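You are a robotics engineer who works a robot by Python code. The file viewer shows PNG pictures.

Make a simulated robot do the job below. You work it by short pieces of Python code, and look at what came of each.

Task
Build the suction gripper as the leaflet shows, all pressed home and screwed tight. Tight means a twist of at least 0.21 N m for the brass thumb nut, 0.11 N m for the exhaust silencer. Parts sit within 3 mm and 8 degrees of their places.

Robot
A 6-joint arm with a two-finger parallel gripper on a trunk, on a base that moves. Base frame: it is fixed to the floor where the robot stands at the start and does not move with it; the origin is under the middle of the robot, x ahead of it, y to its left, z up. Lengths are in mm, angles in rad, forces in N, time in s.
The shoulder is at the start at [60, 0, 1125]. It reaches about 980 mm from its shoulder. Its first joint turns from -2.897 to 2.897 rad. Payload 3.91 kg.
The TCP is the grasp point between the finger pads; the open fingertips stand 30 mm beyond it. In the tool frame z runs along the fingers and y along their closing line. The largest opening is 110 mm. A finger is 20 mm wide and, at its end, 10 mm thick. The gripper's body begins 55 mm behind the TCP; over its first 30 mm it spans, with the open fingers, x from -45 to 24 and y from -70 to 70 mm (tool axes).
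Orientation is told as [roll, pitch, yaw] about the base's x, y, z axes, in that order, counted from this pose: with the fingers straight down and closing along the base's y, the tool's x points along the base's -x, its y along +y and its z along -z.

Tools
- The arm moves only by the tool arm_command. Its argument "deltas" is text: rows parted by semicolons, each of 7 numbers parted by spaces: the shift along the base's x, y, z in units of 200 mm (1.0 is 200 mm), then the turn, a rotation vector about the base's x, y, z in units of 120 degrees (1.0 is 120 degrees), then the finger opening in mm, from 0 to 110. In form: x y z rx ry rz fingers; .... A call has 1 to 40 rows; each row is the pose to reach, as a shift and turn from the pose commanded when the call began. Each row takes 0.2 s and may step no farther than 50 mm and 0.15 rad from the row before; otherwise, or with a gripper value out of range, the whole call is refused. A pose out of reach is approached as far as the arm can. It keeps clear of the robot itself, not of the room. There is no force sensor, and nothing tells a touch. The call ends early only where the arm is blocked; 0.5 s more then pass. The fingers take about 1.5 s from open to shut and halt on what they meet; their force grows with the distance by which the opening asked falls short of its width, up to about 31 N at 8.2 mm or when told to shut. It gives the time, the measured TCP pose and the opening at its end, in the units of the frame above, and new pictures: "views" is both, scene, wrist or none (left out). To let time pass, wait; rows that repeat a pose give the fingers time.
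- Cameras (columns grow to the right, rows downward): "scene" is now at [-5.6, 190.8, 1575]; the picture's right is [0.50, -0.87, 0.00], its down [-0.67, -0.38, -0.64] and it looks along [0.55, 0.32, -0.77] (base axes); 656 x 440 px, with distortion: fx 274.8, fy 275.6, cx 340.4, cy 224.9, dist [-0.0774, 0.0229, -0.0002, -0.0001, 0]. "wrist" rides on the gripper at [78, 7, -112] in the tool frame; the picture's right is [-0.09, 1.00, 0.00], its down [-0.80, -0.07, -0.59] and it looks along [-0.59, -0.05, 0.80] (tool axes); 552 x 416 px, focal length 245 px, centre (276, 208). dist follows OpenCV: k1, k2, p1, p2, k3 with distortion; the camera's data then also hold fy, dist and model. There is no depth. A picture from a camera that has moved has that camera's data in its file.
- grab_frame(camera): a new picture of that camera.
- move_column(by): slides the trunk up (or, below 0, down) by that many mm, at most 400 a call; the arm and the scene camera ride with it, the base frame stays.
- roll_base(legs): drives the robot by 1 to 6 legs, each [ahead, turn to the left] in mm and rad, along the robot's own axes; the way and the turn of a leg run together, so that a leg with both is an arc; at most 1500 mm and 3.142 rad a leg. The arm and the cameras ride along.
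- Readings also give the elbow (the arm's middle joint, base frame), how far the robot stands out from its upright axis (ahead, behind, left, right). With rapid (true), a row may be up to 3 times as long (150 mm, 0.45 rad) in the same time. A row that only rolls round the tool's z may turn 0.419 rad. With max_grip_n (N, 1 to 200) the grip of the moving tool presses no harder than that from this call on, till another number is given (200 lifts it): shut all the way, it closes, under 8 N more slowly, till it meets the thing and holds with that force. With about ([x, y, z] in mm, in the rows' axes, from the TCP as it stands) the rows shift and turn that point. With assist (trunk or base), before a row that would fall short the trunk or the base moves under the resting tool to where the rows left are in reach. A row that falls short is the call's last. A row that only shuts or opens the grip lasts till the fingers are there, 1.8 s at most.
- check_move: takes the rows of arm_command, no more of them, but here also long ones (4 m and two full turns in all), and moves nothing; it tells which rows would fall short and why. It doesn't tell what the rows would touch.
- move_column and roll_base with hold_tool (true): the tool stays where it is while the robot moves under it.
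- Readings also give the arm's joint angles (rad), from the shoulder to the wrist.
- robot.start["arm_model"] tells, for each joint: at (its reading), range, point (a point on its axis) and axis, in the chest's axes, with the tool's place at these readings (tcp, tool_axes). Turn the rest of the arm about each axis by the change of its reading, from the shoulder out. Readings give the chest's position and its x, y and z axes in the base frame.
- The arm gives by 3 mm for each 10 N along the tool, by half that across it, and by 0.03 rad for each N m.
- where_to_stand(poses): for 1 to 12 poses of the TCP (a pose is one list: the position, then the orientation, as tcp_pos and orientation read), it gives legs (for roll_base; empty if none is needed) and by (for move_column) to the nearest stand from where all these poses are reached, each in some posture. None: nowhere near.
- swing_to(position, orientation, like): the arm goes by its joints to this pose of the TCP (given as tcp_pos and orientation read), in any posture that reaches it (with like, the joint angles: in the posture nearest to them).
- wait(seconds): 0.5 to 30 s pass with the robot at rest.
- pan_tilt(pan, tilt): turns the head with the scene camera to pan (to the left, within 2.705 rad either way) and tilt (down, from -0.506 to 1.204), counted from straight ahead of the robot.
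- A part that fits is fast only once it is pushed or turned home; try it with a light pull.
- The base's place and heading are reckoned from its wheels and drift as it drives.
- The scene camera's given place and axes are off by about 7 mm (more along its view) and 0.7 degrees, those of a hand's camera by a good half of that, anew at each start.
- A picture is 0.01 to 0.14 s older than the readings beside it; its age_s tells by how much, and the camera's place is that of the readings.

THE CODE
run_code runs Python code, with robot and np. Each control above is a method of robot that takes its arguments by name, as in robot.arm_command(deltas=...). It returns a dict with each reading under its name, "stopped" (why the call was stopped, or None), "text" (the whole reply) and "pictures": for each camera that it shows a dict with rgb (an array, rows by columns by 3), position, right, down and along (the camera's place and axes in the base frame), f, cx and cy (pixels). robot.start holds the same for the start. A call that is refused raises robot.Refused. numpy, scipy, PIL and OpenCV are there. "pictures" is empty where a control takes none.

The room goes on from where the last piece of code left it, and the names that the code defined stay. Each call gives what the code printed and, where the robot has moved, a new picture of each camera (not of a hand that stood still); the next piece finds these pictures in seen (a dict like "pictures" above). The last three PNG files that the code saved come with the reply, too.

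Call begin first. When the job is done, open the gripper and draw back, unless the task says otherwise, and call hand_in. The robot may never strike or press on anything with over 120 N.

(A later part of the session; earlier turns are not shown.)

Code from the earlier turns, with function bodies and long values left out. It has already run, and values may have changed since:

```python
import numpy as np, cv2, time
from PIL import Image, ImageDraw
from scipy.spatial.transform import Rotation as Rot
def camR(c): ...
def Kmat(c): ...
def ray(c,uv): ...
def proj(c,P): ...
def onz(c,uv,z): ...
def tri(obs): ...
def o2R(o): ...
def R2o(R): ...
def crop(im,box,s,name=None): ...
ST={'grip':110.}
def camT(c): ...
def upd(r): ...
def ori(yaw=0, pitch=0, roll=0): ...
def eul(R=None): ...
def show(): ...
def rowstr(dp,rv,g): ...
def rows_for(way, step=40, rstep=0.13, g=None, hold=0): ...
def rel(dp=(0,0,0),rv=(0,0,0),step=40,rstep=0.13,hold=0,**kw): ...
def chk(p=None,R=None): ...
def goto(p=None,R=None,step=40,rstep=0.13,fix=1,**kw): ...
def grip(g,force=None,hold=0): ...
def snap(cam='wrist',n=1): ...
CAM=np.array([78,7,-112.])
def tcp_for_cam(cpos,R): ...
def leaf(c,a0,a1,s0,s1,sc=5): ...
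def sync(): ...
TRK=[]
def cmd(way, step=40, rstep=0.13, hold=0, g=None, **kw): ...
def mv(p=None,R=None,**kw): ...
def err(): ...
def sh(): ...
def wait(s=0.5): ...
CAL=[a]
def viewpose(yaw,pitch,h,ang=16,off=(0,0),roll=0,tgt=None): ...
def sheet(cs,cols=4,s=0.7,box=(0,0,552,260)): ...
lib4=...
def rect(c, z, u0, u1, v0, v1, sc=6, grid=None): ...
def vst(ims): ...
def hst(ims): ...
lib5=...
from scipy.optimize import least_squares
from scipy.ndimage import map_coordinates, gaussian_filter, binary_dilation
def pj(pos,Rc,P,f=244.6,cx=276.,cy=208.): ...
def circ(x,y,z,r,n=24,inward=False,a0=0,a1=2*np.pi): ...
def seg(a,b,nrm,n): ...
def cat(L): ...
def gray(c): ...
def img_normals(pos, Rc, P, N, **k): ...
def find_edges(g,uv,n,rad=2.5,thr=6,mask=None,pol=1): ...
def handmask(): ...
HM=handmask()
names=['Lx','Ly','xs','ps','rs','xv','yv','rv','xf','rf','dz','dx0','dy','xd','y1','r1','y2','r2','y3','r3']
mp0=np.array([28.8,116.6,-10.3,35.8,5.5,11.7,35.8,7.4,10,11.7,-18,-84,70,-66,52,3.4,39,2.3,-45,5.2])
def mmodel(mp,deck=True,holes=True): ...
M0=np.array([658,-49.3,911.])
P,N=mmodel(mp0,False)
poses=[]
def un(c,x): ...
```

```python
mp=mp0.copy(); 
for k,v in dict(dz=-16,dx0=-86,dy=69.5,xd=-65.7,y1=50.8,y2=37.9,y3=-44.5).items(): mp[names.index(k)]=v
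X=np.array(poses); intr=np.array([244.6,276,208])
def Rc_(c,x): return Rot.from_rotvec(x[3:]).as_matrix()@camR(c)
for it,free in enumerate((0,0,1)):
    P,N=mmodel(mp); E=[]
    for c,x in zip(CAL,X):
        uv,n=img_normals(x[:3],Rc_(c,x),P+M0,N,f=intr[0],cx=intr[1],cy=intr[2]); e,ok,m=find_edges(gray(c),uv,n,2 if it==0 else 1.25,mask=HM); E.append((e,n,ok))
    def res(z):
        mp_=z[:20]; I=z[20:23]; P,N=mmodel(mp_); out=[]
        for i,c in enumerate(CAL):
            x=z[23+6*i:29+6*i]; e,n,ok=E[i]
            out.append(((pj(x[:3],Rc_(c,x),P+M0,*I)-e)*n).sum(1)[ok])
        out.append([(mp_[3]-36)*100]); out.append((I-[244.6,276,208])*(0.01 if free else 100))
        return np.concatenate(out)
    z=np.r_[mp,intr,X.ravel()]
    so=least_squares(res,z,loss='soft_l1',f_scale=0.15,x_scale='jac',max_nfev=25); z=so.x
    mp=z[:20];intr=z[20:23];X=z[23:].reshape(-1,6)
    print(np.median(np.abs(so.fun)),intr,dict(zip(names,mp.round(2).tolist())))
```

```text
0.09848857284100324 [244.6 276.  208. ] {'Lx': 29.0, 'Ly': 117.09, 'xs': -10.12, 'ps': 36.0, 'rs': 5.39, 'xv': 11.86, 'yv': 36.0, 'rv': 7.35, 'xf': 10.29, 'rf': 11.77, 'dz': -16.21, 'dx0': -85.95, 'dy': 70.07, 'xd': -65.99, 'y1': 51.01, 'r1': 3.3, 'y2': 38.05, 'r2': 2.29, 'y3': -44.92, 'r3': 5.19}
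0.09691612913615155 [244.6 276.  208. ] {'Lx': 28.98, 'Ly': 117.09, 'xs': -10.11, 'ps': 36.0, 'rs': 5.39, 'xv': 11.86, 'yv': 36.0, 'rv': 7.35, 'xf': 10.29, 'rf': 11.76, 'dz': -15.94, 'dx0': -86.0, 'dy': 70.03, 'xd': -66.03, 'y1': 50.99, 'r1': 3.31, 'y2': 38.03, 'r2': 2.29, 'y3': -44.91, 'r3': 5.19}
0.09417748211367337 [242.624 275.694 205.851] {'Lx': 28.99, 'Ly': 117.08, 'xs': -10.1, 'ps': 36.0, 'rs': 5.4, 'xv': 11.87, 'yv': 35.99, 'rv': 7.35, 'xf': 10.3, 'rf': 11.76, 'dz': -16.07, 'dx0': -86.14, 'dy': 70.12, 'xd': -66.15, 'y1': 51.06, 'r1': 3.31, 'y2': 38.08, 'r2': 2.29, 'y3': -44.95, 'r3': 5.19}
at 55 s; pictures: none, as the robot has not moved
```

```python
INTR=dict(f=244.6,cx=275.5,cy=207.5)
mp=np.array([29,117.08,-10.1,36,5.4,11.88,36,7.35,10.3,11.76,-16,-86,70.05,-66,51,3.3,38,2.3,-44.95,5.2])
P,N=mmodel(mp)
TP=[]
for i,c in enumerate(CAL):
    x=X[i].copy()
    for rad in (2,1.25):
        uv,n=img_normals(x[:3],Rc_(c,x),P+M0,N,**INTR); e,ok,m=find_edges(gray(c),uv,n,rad,mask=HM)
        res=lambda x:((pj(x[:3],Rc_(c,x),P+M0,**INTR)-e)*n).sum(1)[ok]
        x=least_squares(res,x,loss='soft_l1',f_scale=0.15,x_scale=[1,1,1,.004,.004,.004]).x
    TP.append((x[:3],Rc_(c,x),e,n,ok))
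RC0=Rot.from_rotvec([-27.6,-30.1,91.5],degrees=True).as_matrix()
cmds=[TRK[1][:2]]+[t[:2] for t in TRK[2:]]
print(len(cmds),len(CAL))
srcs={'read':[(c['tp'],c['tR']) for c in CAL],'camdict':[(c['position']-camR(c)@RC0.T@CAM,camR(c)@RC0.T) for c in CAL],'cmd':cmds}
for nm,src in srcs.items():
    def res(z,full=False):
        out=[];o2=[]
        Rm=Rot.from_rotvec(z[9:12]).as_matrix()
        for (p,R),(cp,cR,_,_,_) in zip(src,TP):
            cpw=Rm@(cp-M0)+M0+z[6:9]; cRw=Rm@cR
            Rt=cRw@(Rot.from_rotvec(z[3:6]).as_matrix()@RC0).T
            # compare at a point near the manifold
            ref=np.array([20,0,110.])
            d=cpw+Rt@(ref-z[:3])-(p+R@ref); dr=Rot.from_matrix(Rt@R.T).as_rotvec()
            out+=list(d)+list(dr*300); o2.append(np.r_[d,np.degrees(dr)])
        return np.array(o2) if full else np.array(out)
    so=least_squares(res,np.r_[CAM,np.zeros(9)],loss='soft_l1')
    z=so.x; print(nm,'cam',z[:3],np.degrees(z[3:6]),'M',M0+z[6:9],np.degrees(z[9:])); print(res(z,True).round(2)); print(res(z,True).std(0))
```

```text
14 14
read cam [  81.083   10.348 -112.569] [-0.103  0.019  0.186] M [655.592 -46.165 910.379] [ 0.018  0.21  -0.242]
[[-0.02 -0.48  0.25  0.14 -0.06  0.09]
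 [ 0.27  0.46 -0.24  0.12 -0.01  0.09]
 [ 0.57 -0.42  0.86  0.08  0.03  0.07]
 [-1.04 -0.21 -0.07 -0.16  0.01 -0.04]
 [ 0.85 -0.71  0.79 -0.07 -0.01 -0.08]
 [-0.31  0.14 -0.26 -0.03 -0.01  0.02]
 [-0.08 -0.36  0.01 -0.04  0.01 -0.05]
 [-0.58  0.32 -0.11  0.04 -0.09  0.04]
 [-0.64  0.65 -0.56 -0.01  0.17  0.07]
 [ 0.08 -1.34 -0.88 -0.05  0.2  -0.09]
 [-0.51  0.19  0.43  0.02 -0.12 -0.02]
 [ 0.78  0.19 -0.67 -0.07 -0.11 -0.09]
 [ 0.84  0.76  0.71 -0.   -0.02 -0.08]
 [-0.13  0.39 -0.13  0.02  0.1   0.07]]
[0.577 0.563 0.521 0.078 0.092 0.069]
camdict cam [  80.62    11.031 -117.397] [-0.143  0.048  0.174] M [656.118 -45.188 914.844] [ 0.024  0.217 -0.231]
[[-0.63 -0.63 -0.84  0.09 -0.04  0.02]
 [-0.53 -0.23  0.07  0.03 -0.    0.04]
 [ 0.46 -0.89 -0.6   0.02  0.03 -0.02]
 [ 0.35  0.9  -0.92 -0.02 -0.05  0.04]
 [ 0.52  1.43  0.6   0.   -0.07  0.1 ]
 [-0.13 -0.24 -0.07 -0.1   0.02  0.05]
 [-0.55 -0.06  0.55 -0.05  0.02 -0.12]
 [ 0.19  0.1   1.56 -0.03 -0.12  0.03]
 [-0.17 -0.06 -0.74  0.05  0.12 -0.03]
 [ 0.67  0.02  1.   -0.06  0.11 -0.05]
 [ 0.43  0.85  0.06  0.05 -0.14  0.  ]
 [-0.22 -1.04 -0.03 -0.09 -0.09  0.03]
 [-0.28  0.27  0.64  0.03  0.1  -0.09]
 [-0.08 -0.01 -0.94  0.08  0.06 -0.01]]
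[0.417 0.656 0.748 0.057 0.081 0.056]
cmd cam [  80.841   11.224 -116.185] [-0.16   0.011  0.335] M [657.157 -45.797 917.494] [-0.097  0.152 -0.376]
[[ 1.38  2.72 -0.81  0.2   0.   -0.06]
 [ 1.11  3.57  0.05  0.17  0.05 -0.06]
 [-0.12  0.34  1.58  0.14  0.09 -0.08]
 [-0.61  0.6  -0.5  -0.04 -0.09 -0.13]
 [ 0.63 -0.67  0.25 -0.01 -0.07 -0.22]
 [ 0.07 -0.32 -0.07 -0.1  -0.06  0.01]
 [ 0.12 -0.28  0.3  -0.04  0.03 -0.07]
 [ 0.33 -0.33  0.04  0.02 -0.16  0.05]
 [-0.24 -0.   -1.69 -0.02  0.03 -0.06]
 [-0.42 -0.43 -0.2  -0.03  0.18  0.12]
 [-0.61  0.06  0.   -0.17 -0.05  0.12]
 [-0.52  0.71  0.44  0.13 -0.04  0.08]
 [-1.04 -1.4  -0.6  -0.06  0.11  0.14]
 [ 0.42 -1.    1.68 -0.15 -0.    0.15]]
[0.664 1.313 0.838 0.112 0.085 0.108]
at 55 s; pictures: none, as the robot has not moved
```

```python
RC=Rot.from_rotvec([-0.125,0.03,0.18],degrees=True).as_matrix()@RC0
CAMX=np.array([80.9,10.7,-114.])
def toolray(uv): 
    d=RC@np.array([(uv[0]-275.5)/244.6,(uv[1]-207.5)/244.6,1]); return d/np.linalg.norm(d)
for uv,y in [((183.75,173.75),-55),((192,197),-55),((355.75,158.5),55),((353.75,183.75),55)]:
    d=toolray(uv); print(CAMX+d*(y-CAMX[1])/d[1])
mv([660,-45,1000],ori(0,-5))
FG={}
for g in (110,60,30,10,0):
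    grip(g); wait(); FG[g]=snap(n=3); print(g,ST['w'])
vst([hst([crop(FG[g],(170,120,380,260),3.5) for g in gs]) for gs in ((110,60),(30,10),(0,))]).save('a.png')
```

```text
[ 10.244 -55.     26.491]
[ -7.968 -55.     26.517]
[10.515 55.    27.09 ]
[-6.817 55.    25.351]
110 110.0
60 60.5
30 30.3
10 10.0
0 0.1
at 62 s; pictures: scene, wrist, a.png
```

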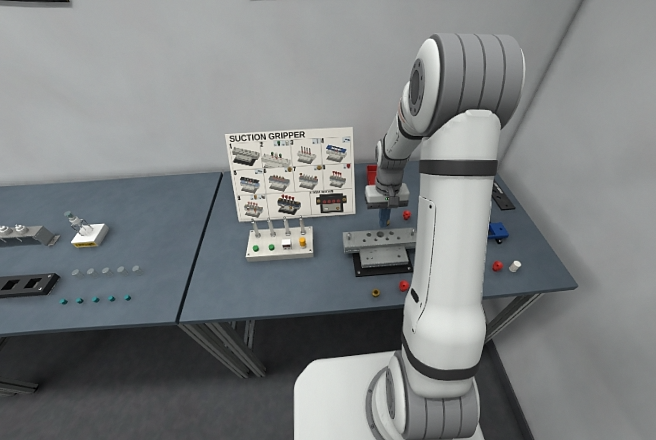

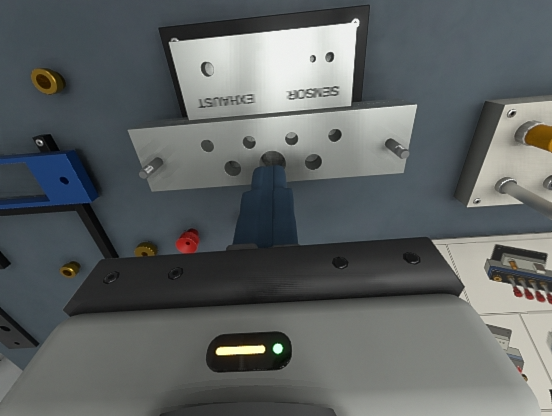

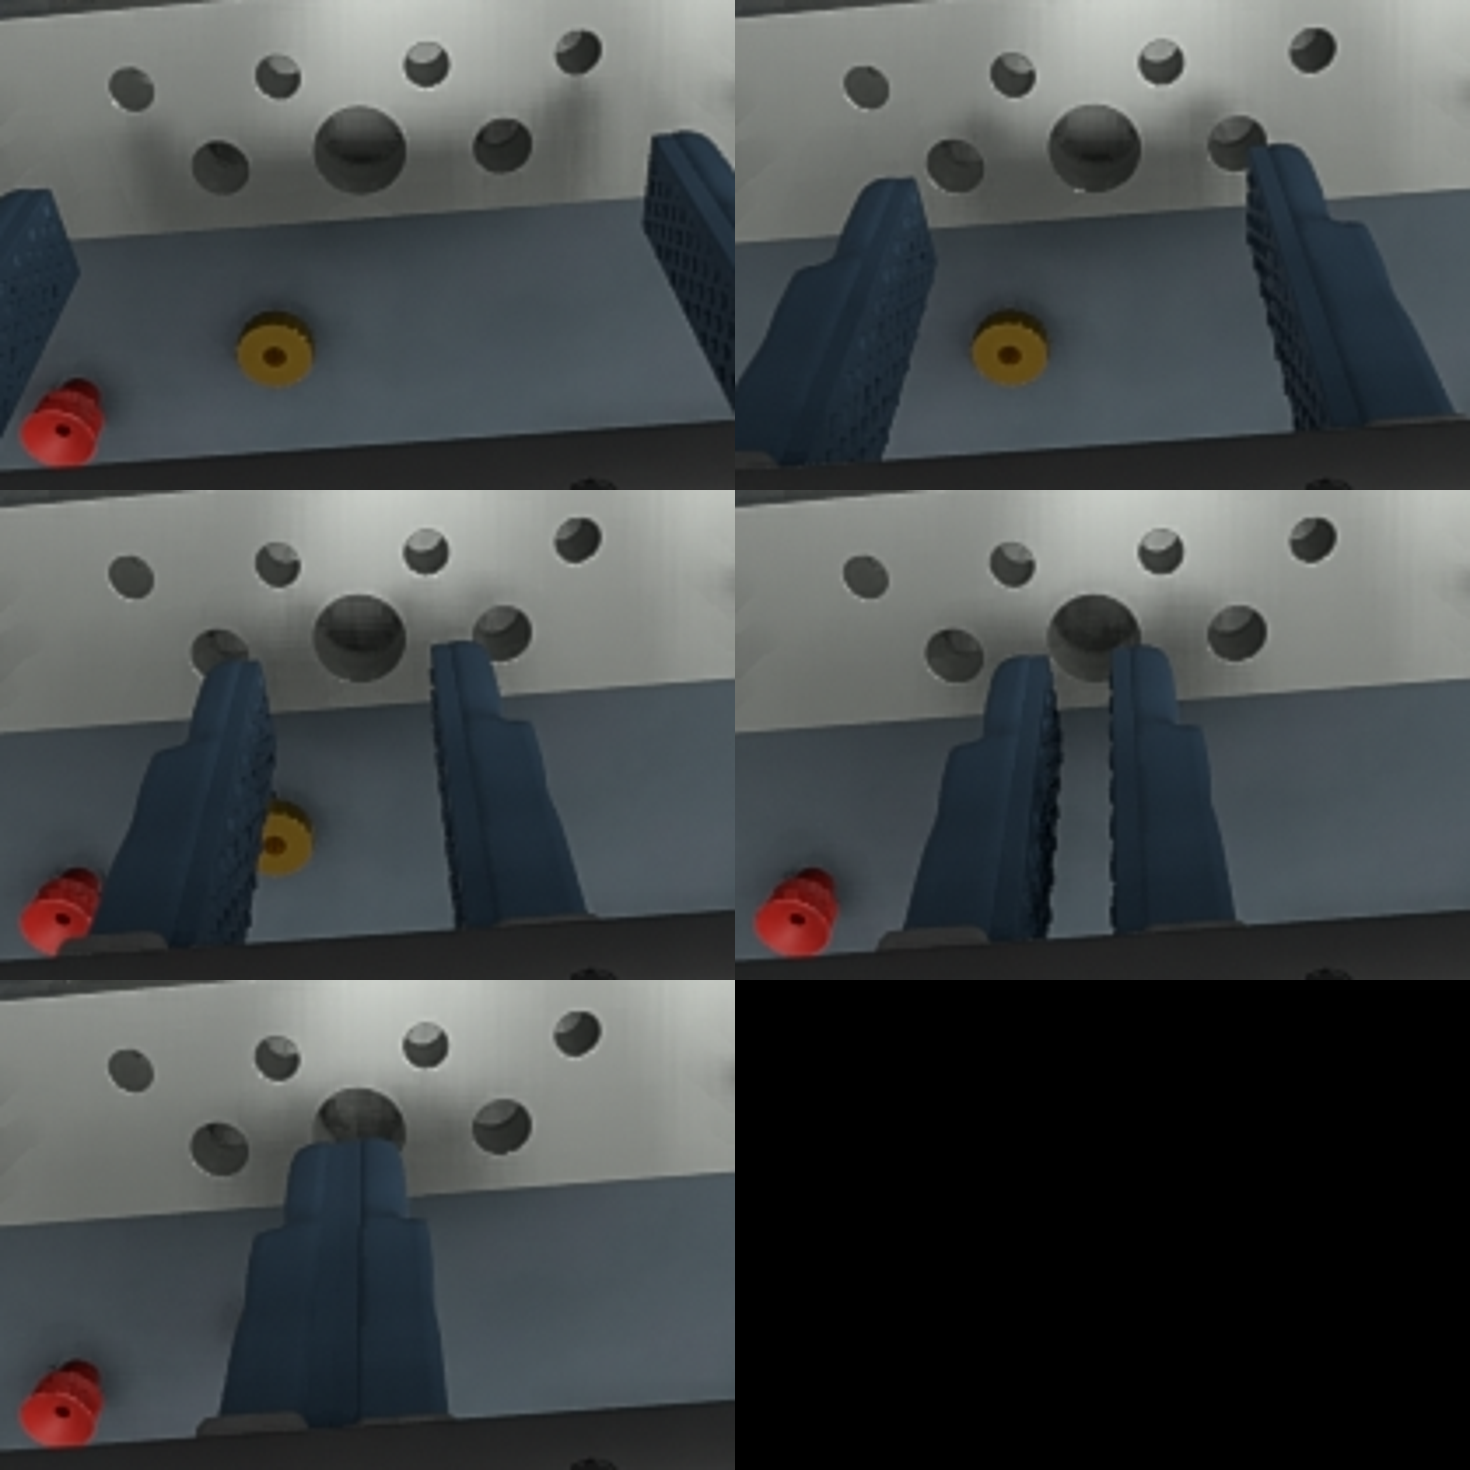

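```python
lib6=r'''
INTR=dict(f=244.6,cx=275.5,cy=207.5)
RC0=Rot.from_rotvec([-27.6,-30.1,91.5],degrees=True).as_matrix()
CAM=np.array([78,7,-112.])
def setcam(c,pos,Rc):
    c['position']=np.array(pos); c['right'],c['down'],c['along']=Rc.T; c['cx']=275.5; c['cy']=207.5
    c['vR']=Rc@RC.T; c['vp']=pos-c['vR']@CAMX
    return c
def fixcam(c):
    if 'raw' not in c: c['raw']=(c['position'].copy(),camR(c).copy())
    pos,Rc=c['raw']; R2=Rc@RC0.T; p2=pos-R2@CAM
    R=Rot.from_matrix(np.array([R2,c['tR']])).mean().as_matrix(); p=(p2+c['tp'])/2
    c['rp']=p;c['rR']=R
    return setcam(c,p+R@CAMX,R@RC)
def look(n=2):
    c=fixcam(snap('wrist',n)); c['cp']=ST['cp'].copy(); c['cR']=ST['cR'].copy(); return c
def hull_mask(m,uv): cv2.fillConvexPoly(m,cv2.convexHull(np.round(uv).astype(np.int32)),1)
def boxpts(x,y,z): return np.array([[a,b,c] for a in x for b in y for c in z],float)
def cylpts(x,y,r,z0,z1,n=16): return np.vstack([circ(x,y,z0,r,n)[0],circ(x,y,z1,r,n)[0]])
def toolmask(w,held=None,d=2):
    m=np.zeros((416,552),np.uint8)
    cv2.fillPoly(m,[np.array([(0,416),(60,300),(90,252),(430,234),(462,240),(552,416)])],1)
    for s in (-1,1):
        hull_mask(m,pj(CAMX,RC,boxpts((-11,11),(s*w/2,s*(w/2+10)),(-50,29.5)),**INTR))
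        hull_mask(m,pj(CAMX,RC,boxpts((-12,12),(s*w/2,s*(w/2+15)),(-55,3)),**INTR))
    for h in (held or []): hull_mask(m,pj(CAMX,RC,h,**INTR))
    return binary_dilation(m>0,iterations=d)
def m2t(P): return np.array(P,float)@MAN['R'].T+MAN['p']
def t2m(P): return (np.array(P,float)-MAN['p'])@MAN['R']
def reg(c,model=None,held=None,search=2,occ=None,F=None,verbose=False,thr=6):
    F=F or MAN
    fixcam(c); P,N=F['model'] if model is None else model
    P=P@F['R'].T+F['p']; N=N@F['R'].T
    g=gray(c); Rc=camR(c); mask=toolmask(c['w'],held); p0=c['position'].copy(); ref=c['vp']+c['vR']@[0,0,60.]
    occ=F.get('occ',[]) if occ is None else occ
    if occ:
        m=np.zeros((416,552),np.uint8)
        for o in occ: hull_mask(m,pj(p0,Rc,o@F['R'].T+F['p'],**INTR))
        mask=mask|binary_dilation(m>0,iterations=2)
    c['mask']=mask
    def pose(x):
        Q=Rot.from_rotvec(x[3:]).as_matrix(); return ref+Q@(p0-ref)+x[:3],Q@Rc
    x=np.zeros(6)
    if search:
        gy,gx=np.gradient(gaussian_filter(g,0.8)); best=None
        uv,n=img_normals(p0,Rc,P,N,**INTR); ij=np.round(uv).astype(int); v=(ij[:,0]>2)&(ij[:,0]<549)&(ij[:,1]>2)&(ij[:,1]<413); v[v]=~mask[ij[v,1],ij[v,0]]
        for dx in np.arange(-search,search+.1,1):
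            for dy in np.arange(-search,search+.1,1):
                u2=pj(p0+[dx,dy,0],Rc,P[v],**INTR)
                sc=np.clip(map_coordinates(gx,u2.T[::-1],order=1)*n[v,0]+map_coordinates(gy,u2.T[::-1],order=1)*n[v,1],-10,10).sum()
                if best is None or sc>best[0]: best=(sc,dx,dy)
        x[:2]=best[1:]
    for rad in (2.5,1.5,1.25):
        uv,n=img_normals(*pose(x),P,N,**INTR); e,ok,m=find_edges(g,uv,n,rad,mask=mask,thr=thr)
        def res(x): return np.r_[((pj(*pose(x),P,**INTR)-e)*n).sum(1)[ok],x[:3]*0.3/max(1.,search/2),x[3:]*0.4/0.0015]
        so=least_squares(res,x,loss='soft_l1',f_scale=0.15,x_scale=[1,1,1,.004,.004,.004]); x=so.x
    setcam(c,*pose(x)); c['fit']=(int(ok.sum()),round(float(np.median(np.abs(so.fun[:-6]))),3)); c['dx']=np.r_[x[:3],np.degrees(x[3:])]; c['e']=e[ok]
    if verbose: print('reg',c['fit'],'d',c['dx'].round(2))
    return c
def overlay(c,box,s,pts=(),lines=(),edges=False):
    I=crop(c,box,s); d=ImageDraw.Draw(I); f=lambda uv:((uv[0]+.5-box[0])*s,(uv[1]+.5-box[1])*s)
    cols=[(255,255,0),(0,255,255),(255,0,255),(0,255,0),(255,128,0)]
    if edges:
        for uv in c['e']: x,y=f(uv); d.ellipse([x-1,y-1,x+1,y+1],fill=(0,255,0))
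    for k,Pp in enumerate(pts):
        for uv in pj(c['position'],camR(c),np.array(Pp,float).reshape(-1,3),**INTR): x,y=f(uv); d.ellipse([x-1,y-1,x+1,y+1],fill=cols[k%5])
    for k,Pp in enumerate(lines):
        d.line([f(uv) for uv in pj(c['position'],camR(c),np.array(Pp,float),**INTR)],fill=cols[k%5])
    return I
'''
open('lib6.py','w').write(lib6); exec(lib6)
CAMX=np.array([80.9,10.7,-111.5])
MAN=dict(p=np.array([655.8,-45.7,909.2]),R=Rot.from_rotvec([0.02,0.21,-0.24],degrees=True).as_matrix(),model=mmodel(mp))
for c in CAL: reg(c,verbose=True)
grip(30)
mv([660,-45,985],ori(0,0)); wait()
c=reg(look()); v0=c['vp']-c['cp']; print(v0)
for d in [(0,0,0),(.5,0,0),(.5,0,0),(.5,0,0),(-.5,0,0),(-.5,0,0),(-.5,0,0),(0,.5,0),(0,.5,0),(0,.5,0),(0,-.5,0),(0,-.5,0),(0,-.5,0),(0,0,-.5),(0,0,-.5),(0,0,-.5),(0,0,.5),(0,0,.5),(0,0,.5)]:
    mv(ST['cp']+d,hold=2); c=reg(look(1)); print(d,(c['vp']-c['cp']-v0).round(2),(c['rp']-c['cp']-v0).round(2),eul(c['vR']).round(2),c['fit'])
```

```text
reg (275, 0.107) d [-0.36 -0.68 -0.25  0.09 -0.01  0.04]
reg (313, 0.094) d [-0.11  0.03 -0.05  0.05 -0.    0.06]
reg (357, 0.09) d [ 0.5  -0.72  0.2   0.02  0.    0.02]
reg (320, 0.079) d [-0.39  0.38 -0.42 -0.07 -0.01  0.01]
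reg (328, 0.107) d [ 0.67  0.36  0.69 -0.01 -0.01  0.01]
reg (328, 0.144) d [-0.28 -0.04 -0.13 -0.03  0.    0.02]
reg (319, 0.067) d [-0.76 -0.63  0.25 -0.01  0.   -0.07]
reg (302, 0.074) d [-0.79  0.44  0.72  0.   -0.04  0.03]
reg (322, 0.09) d [-0.49  0.21 -0.53  0.01  0.05  0.02]
reg (332, 0.096) d [ 0.27 -0.68  0.25 -0.01  0.05 -0.06]
reg (315, 0.09) d [ 0.3  -0.01  0.17 -0.   -0.04 -0.01]
reg (344, 0.104) d [ 1.13 -0.43 -0.4  -0.05 -0.05 -0.03]
reg (325, 0.128) d [-0.88  0.46  0.52  0.01  0.02 -0.09]
reg (326, 0.092) d [-0.13  0.14 -0.49  0.02  0.02  0.02]
[-1.158 -0.652 -2.731]
(0, 0, 0) [-0.02  0.04  0.02] [0.66 0.23 0.6 ] [ 0.12 -0.02  0.28] (333, 0.11)
(0.5, 0, 0) [-0.54  0.04  0.  ] [0.15 0.24 0.6 ] [ 0.12 -0.02  0.28] (333, 0.11)
(0.5, 0, 0) [-1.03  0.04  0.01] [-0.31  0.2   0.6 ] [ 0.12 -0.02  0.27] (333, 0.109)
(0.5, 0, 0) [-0.68  0.59 -0.29] [ 0.54  1.79 -0.36] [ 0.14 -0.03  0.3 ] (332, 0.112)
(-0.5, 0, 0) [-1.12  0.65  0.45] [-1.    1.24 -0.25] [0.12 0.01 0.29] (334, 0.114)
(-0.5, 0, 0) [-1.28  1.38 -0.11] [-0.52  1.7  -0.14] [0.14 0.02 0.29] (335, 0.114)
(-0.5, 0, 0) [-1.55  1.45 -0.41] [-0.06  2.09 -0.61] [0.12 0.01 0.29] (331, 0.111)
(0, 0.5, 0) [-1.54  0.92 -0.39] [-0.17  1.55 -0.61] [ 0.13 -0.04  0.31] (331, 0.113)
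(0, 0.5, 0) [-1.31  1.5  -0.6 ] [-0.05  1.75  0.14] [ 0.13 -0.03  0.3 ] (332, 0.118)
(0, 0.5, 0) [-1.07  2.02 -0.88] [-0.75  1.63  0.16] [ 0.14 -0.02  0.3 ] (330, 0.103)
(0, -0.5, 0) [-1.12  0.53 -1.14] [-0.51  0.2   0.23] [0.12 0.02 0.29] (332, 0.114)
(0, -0.5, 0) [-1.07 -0.01 -0.41] [-0.74  0.25  0.11] [ 0.12 -0.06  0.29] (332, 0.104)
(0, -0.5, 0) [-0.98  0.59 -0.41] [-0.67  0.81  0.11] [ 0.12 -0.05  0.29] (333, 0.108)
(0, 0, -0.5) [-0.93  0.62 -0.84] [-0.87  1.65 -1.06] [0.12 0.   0.3 ] (330, 0.121)
(0, 0, -0.5) [-0.9   0.63 -0.24] [-0.76  1.69 -0.56] [0.12 0.02 0.29] (330, 0.116)
(0, 0, -0.5) [-0.74  0.64 -0.97] [-0.44  1.54 -0.95] [0.13 0.01 0.29] (328, 0.116)
(0, 0, 0.5) [-0.75  0.64 -1.48] [-0.45  1.54 -1.45] [0.13 0.   0.29] (329, 0.111)
(0, 0, 0.5) [-0.64  0.64 -1.24] [ 0.15  0.41 -0.86] [0.13 0.01 0.3 ] (331, 0.108)
(0, 0, 0.5) [-0.64  0.65 -1.73] [ 0.15  0.4  -1.35] [0.13 0.02 0.29] (331, 0.11)
at 78 s; pictures: scene, wrist
```

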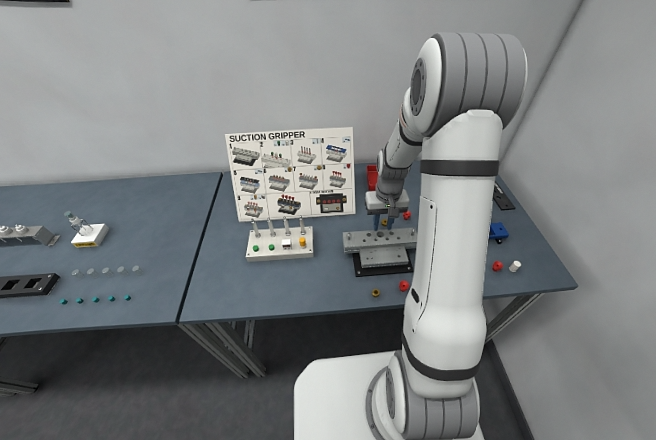

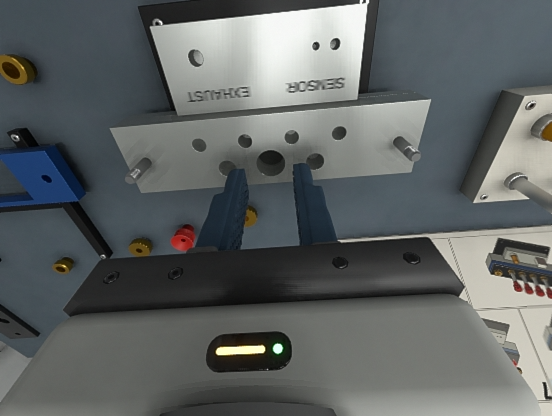

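```python
ST['cp']=ST['cp']+[-1.6,0,-3.4]; ST['cR']=c['vR'].copy()
grip(110)
mv([660,-45,1050],ori(0,0))
HV=[]
H=np.array([680,280,890.])
for args in [(0,0,270),(0,20,270),(50,10,280),(-50,10,280),(0,-10,280)]:
    p,R=viewpose(*args,tgt=H); 
    t=chk(p,R)['text']
    if 'every row' not in t: print(args,t); continue
    mv(p,R); wait(); sh(); HV.append(look(3))
vst([crop(HV[i],(0,0,552,250),2.6) for i in (0,1)]).save('a.png')
vst([crop(HV[i],(0,0,552,250),2.6) for i in (2,3)]).save('b.png')
```

```text
t 82.9 p [ 681.4  276.2 1037.5] ypr [ 0.11 -0.29 -0.23] w 109.9 err [-2.15  3.2  -0.04 -0.23  0.29  0.12]
t 84.4 p [ 631.6  275.5 1029.7] ypr [-0.29 20.11 -0.34] w 109.9 err [-1.32  2.54 -0.17 -0.32 -0.11 -0.4 ]
t 86.7 p [ 667.5  256.3 1045.1] ypr [50.02 10.2  -0.34] w 109.9 err [-0.84  1.08  0.19 -0.07 -0.39 -0.04]
t 90.2 p [ 657.4  297.1 1044.4] ypr [-49.85   9.8   -0.06] w 109.9 err [-0.19  1.28 -0.51  0.12  0.17  0.14]
t 92.7 p [ 707.5  273.7 1044.8] ypr [ -0.29 -10.08  -0.4 ] w 109.9 err [-0.61  0.68  0.18 -0.39  0.09 -0.22]
at 93 s; pictures: scene, wrist, a.png, b.png
```

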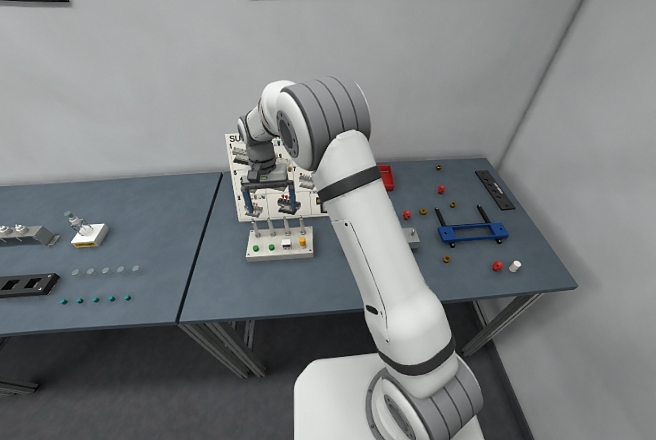

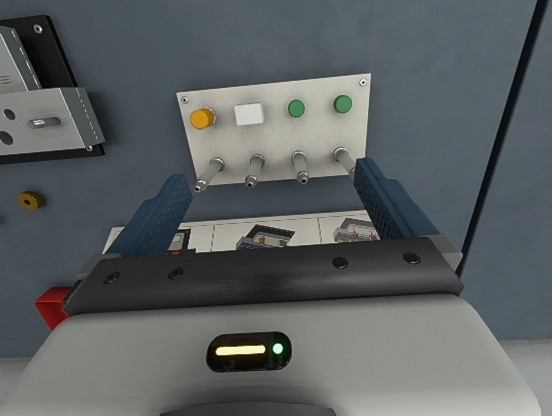

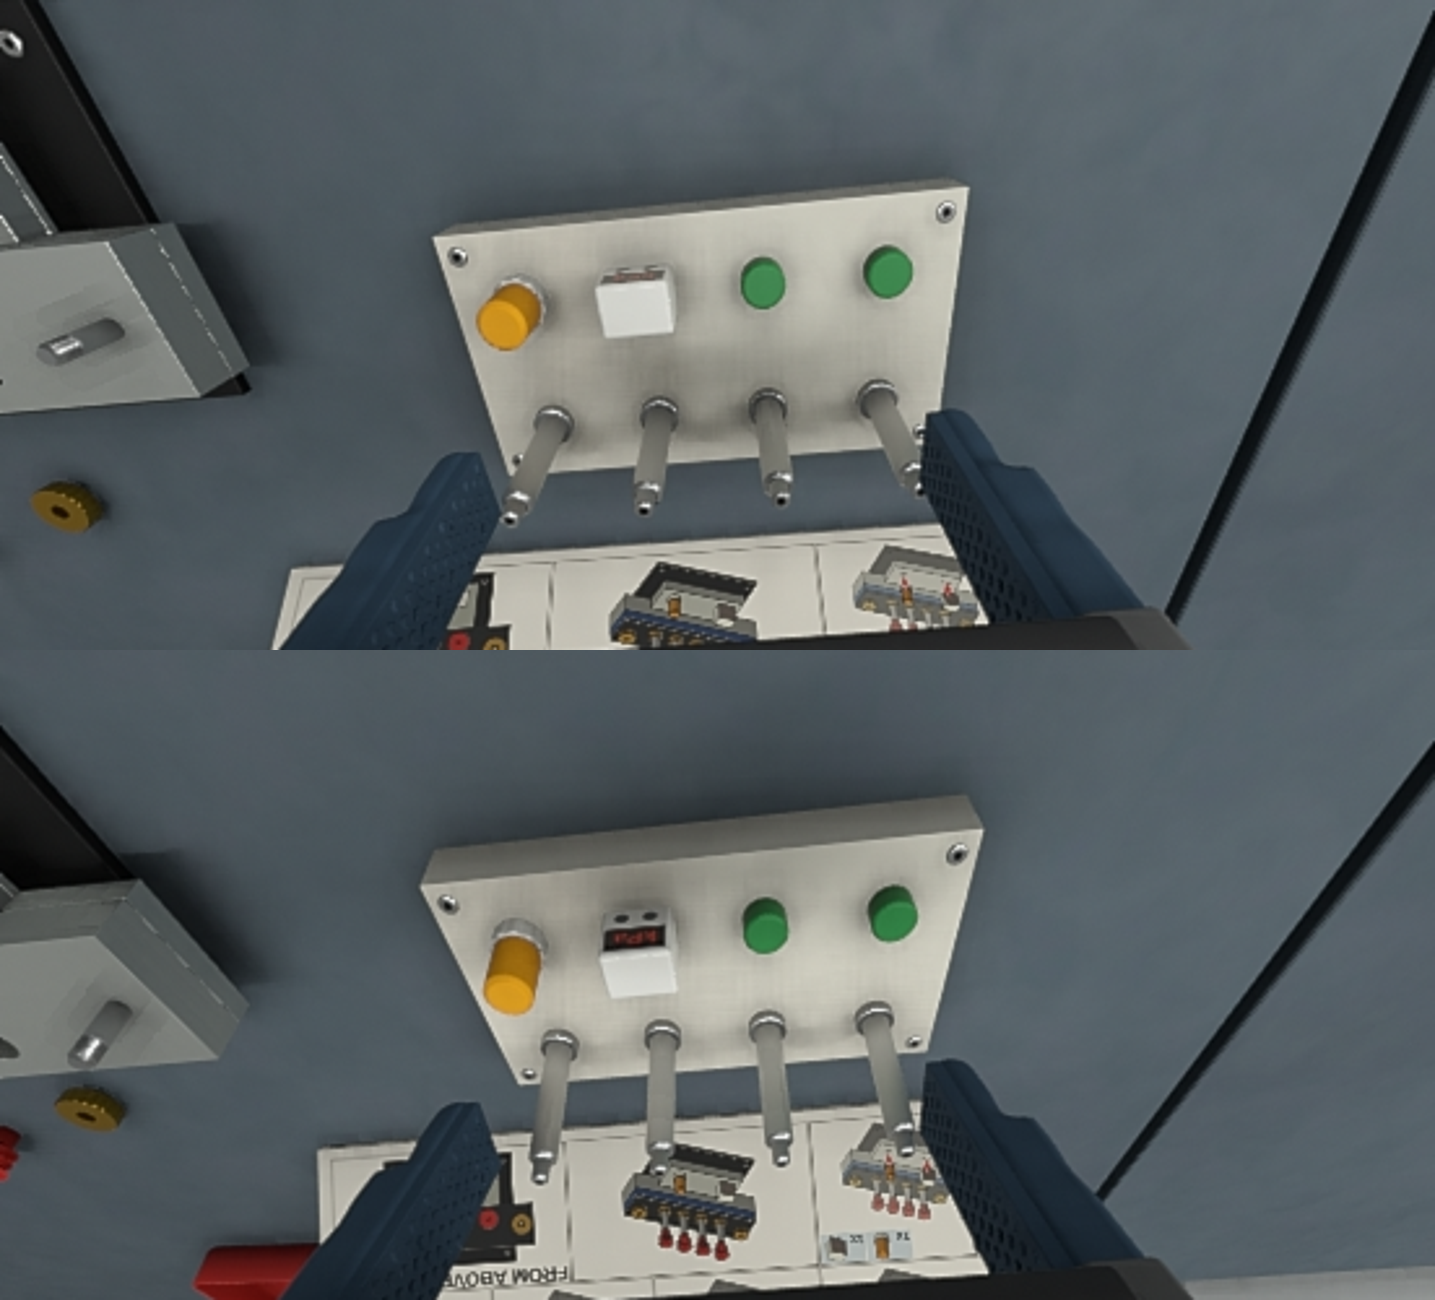

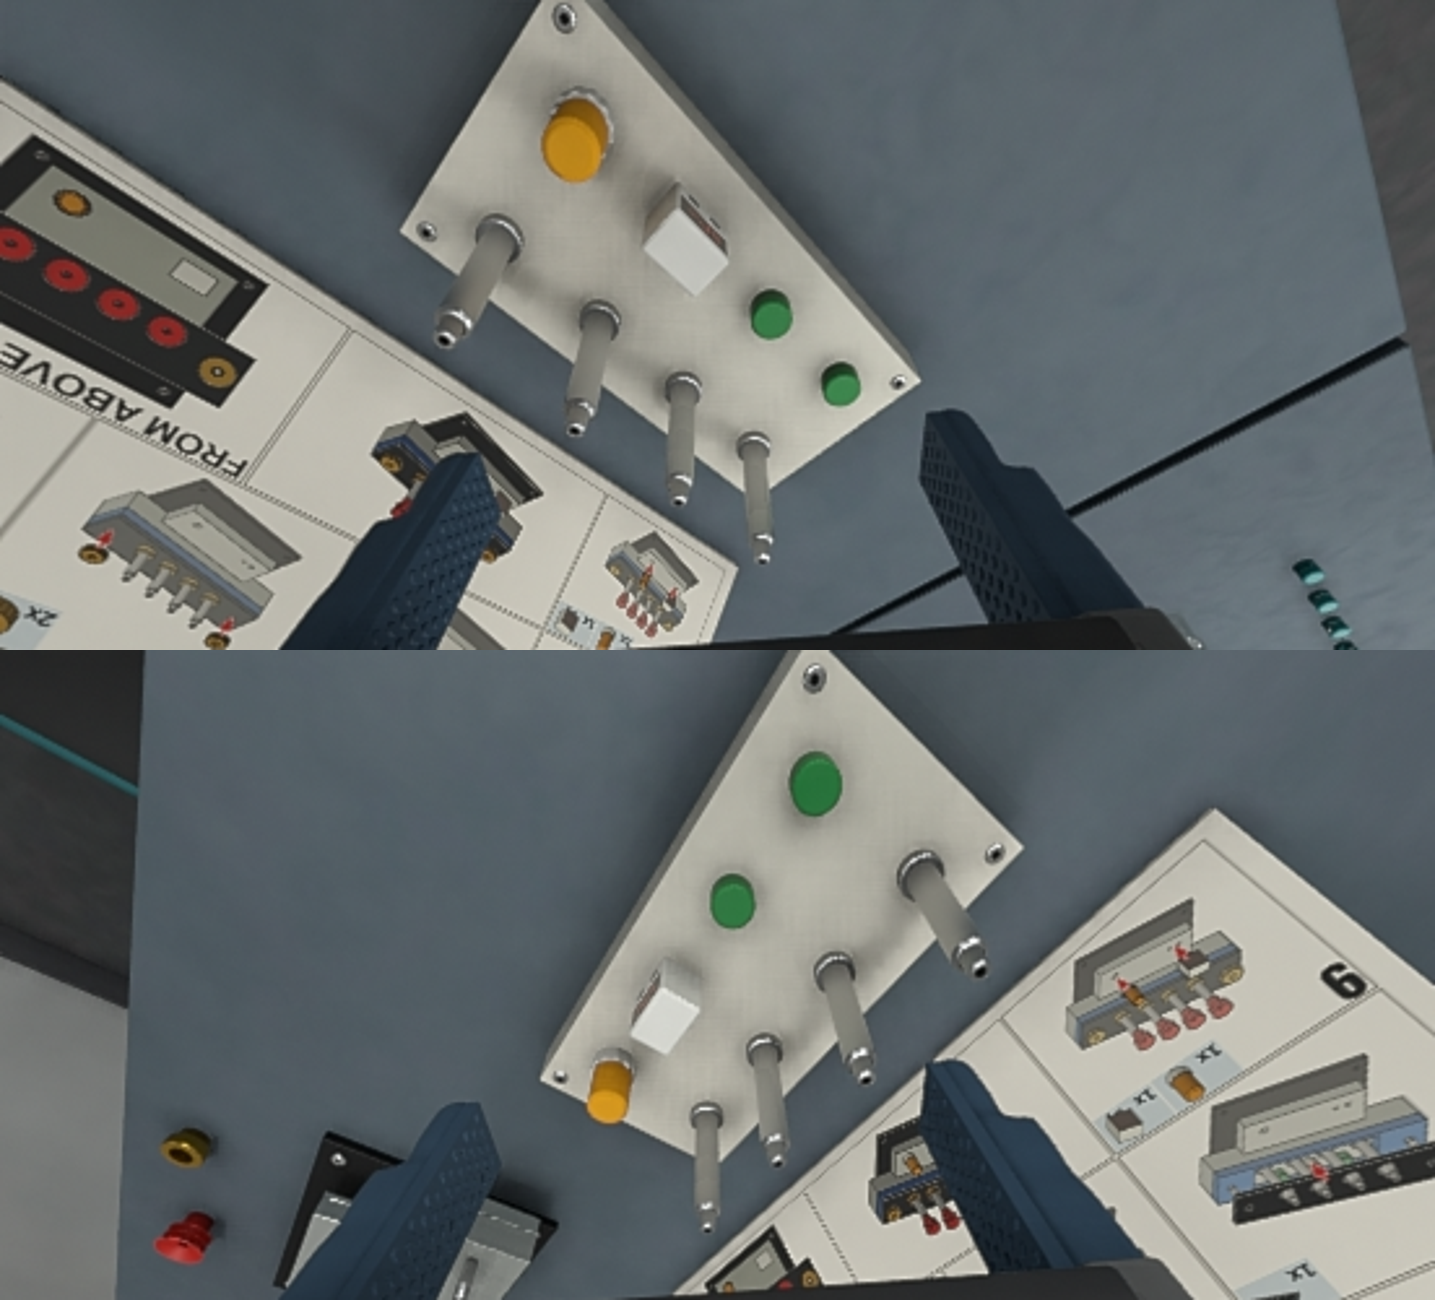

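```python
def px(x,y,s=2.6,x0=0,y0=0,oy=0): return np.array([x/s-.5+x0,(y-oy)/s-.5+y0])
F={'cFR':[(433,237),(420,886),None,(541,1079)],'cFL':[(969,187),(984,828),(921,380),None],'cBR':[(510,473),(519,1084),(401,231),(722,1162)],'cBL':[None,None,(771,490),(1024,847)],
'st4':[(510,519),(540,1177),(444,340),(708,1227)],'st3':[(644,509),(659,1169),(575,430),(777,1161)],'st2':[(781,499),(782,1160),(678,499),(866,1078)],'st1':[None,(907,1150),(762,558),(980,970)],
'g1':[(889,274),(894,920),(842,389),(815,790)],'g2':[(763,285),(766,933),(772,318),(732,907)],'sil':[(504,324),(510,993),(573,154),(607,1106)]}
for k,v in F.items():
    print(k,*tri([(HV[i],px(*uv,oy=650*(i%2))) for i,uv in enumerate(v) if uv]))
```

```text
cFR [643.813 169.468 872.714] [array([1.2, 1.2]), array([-0.1, -1.1]), array([-0.7,  0.6])]
cFL [643.908 378.31  875.635] [array([-0.2,  0.8]), array([-0.1, -0.2]), array([ 0.5, -0.2])]
cBR [755.81  168.999 869.194] [array([1.8, 1.5]), array([ 1.2, -1.1]), array([-0.8, -1. ]), array([-1.6,  1.1])]
cBL [746.483 380.117 877.104] [array([-2. ,  2.6]), array([-3.4, -3.3])]
st4 [727.088 199.322 953.926] [array([1.5, 0.4]), array([0.3, 0.2]), array([-0.1, -1.8]), array([-0.3,  0.8])]
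st3 [726.695 249.396 954.603] [array([1. , 0.5]), array([ 0.5, -0. ]), array([ 0. , -1.4]), array([-0.3,  0.8])]
st2 [727.394 299.326 953.841] [array([0.7, 0.7]), array([ 0.2, -0.4]), array([-0. , -0.4]), array([-0.6,  0.5])]
st1 [728.157 349.763 953.593] [array([ 0.4, -0. ]), array([-0. , -0.2]), array([-0. ,  0.5])]
g1 [670.807 348.957 884.632] [array([0.5, 1. ]), array([ 0.2, -0.4]), array([ 0.3, -0.5]), array([-0.5,  0.6])]
g2 [670.582 299.314 884.582] [array([0.7, 1. ]), array([ 0.1, -0.8]), array([ 0.2, -0.2]), array([-0.5,  0.7])]
sil [670.046 200.653 908.22 ] [array([1.1, 1.2]), array([0.3, 0.1]), array([ 0.5, -1.9]), array([-0.3,  0.5])]
at 93 s; pictures: none, as the robot has not moved
```

```python
mv([660,100,1070],ori(0,0))
SV={}
for key,(tg,args) in dict(front=([520,-45,850],(0,0,240)),front2=([520,-45,850],(-60,0,240)),filt=([555,-430,860],(-30,0,230)),filt2=([555,-430,860],(-90,10,230)),blue=([700,-370,860],(0,0,270)),blue2=([700,-370,860],(-30,25,270)),back=([830,-200,850],(0,15,280))).items():
    p,R=viewpose(*args,tgt=tg)
    if key=='front': mv([p[0],p[1],1070],R)
    t=chk(p,R)['text']
    if 'every row' not in t: print(key,t); continue
    mv(p,R); wait(); sh(); SV[key]=look(3)
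vst([crop(SV[i],(0,0,552,250),2.6) for i in ('front','front2')]).save('a.png')
vst([crop(SV[i],(0,0,552,250),2.6) for i in ('filt','filt2')]).save('b.png')
vst([crop(SV[i],(0,0,552,250),2.6) for i in ('blue','blue2','back')]).save('c.png')
```

```text
t 97.2 p [531.1 -49.8 969.1] ypr [-0.23 -0.17 -0.29] w 109.9 err [-0.71  2.25  0.4  -0.29  0.17 -0.23]
t 99.9 p [520.5 -57.  968.2] ypr [-60.1   -0.    -0.11] w 109.9 err [ 0.63  1.75 -0.5  -0.06  0.1  -0.1 ]
t 102.8 p [ 561.3 -442.9  968.6] ypr [-30.37  -0.17  -0.23] w 109.9 err [-2.85  0.46 -0.49 -0.11  0.26 -0.37]
t 105.5 p [ 548.  -426.3  970.3] ypr [-90.18   9.68  -0.23] w 109.9 err [-0.03 -0.83  0.33  0.32  0.23 -0.22]
t 109.0 p [ 703.7 -377.6 1006.2] ypr [ 0.   -0.17 -0.06] w 109.9 err [ 0.16 -0.61 -1.34 -0.06  0.17  0.  ]
t 111.1 p [ 644.9 -345.7  993.8] ypr [-30.42  25.1   -0.06] w 109.9 err [-0.41  0.81 -1.43 -0.09 -0.06 -0.45]
t 113.2 p [ 788.5 -203.  1004.5] ypr [-0.29 14.9  -0.29] w 109.9 err [-1.63  4.01  2.49 -0.28  0.1  -0.36]
at 113 s; pictures: scene, wrist, a.png, b.png, c.png
```

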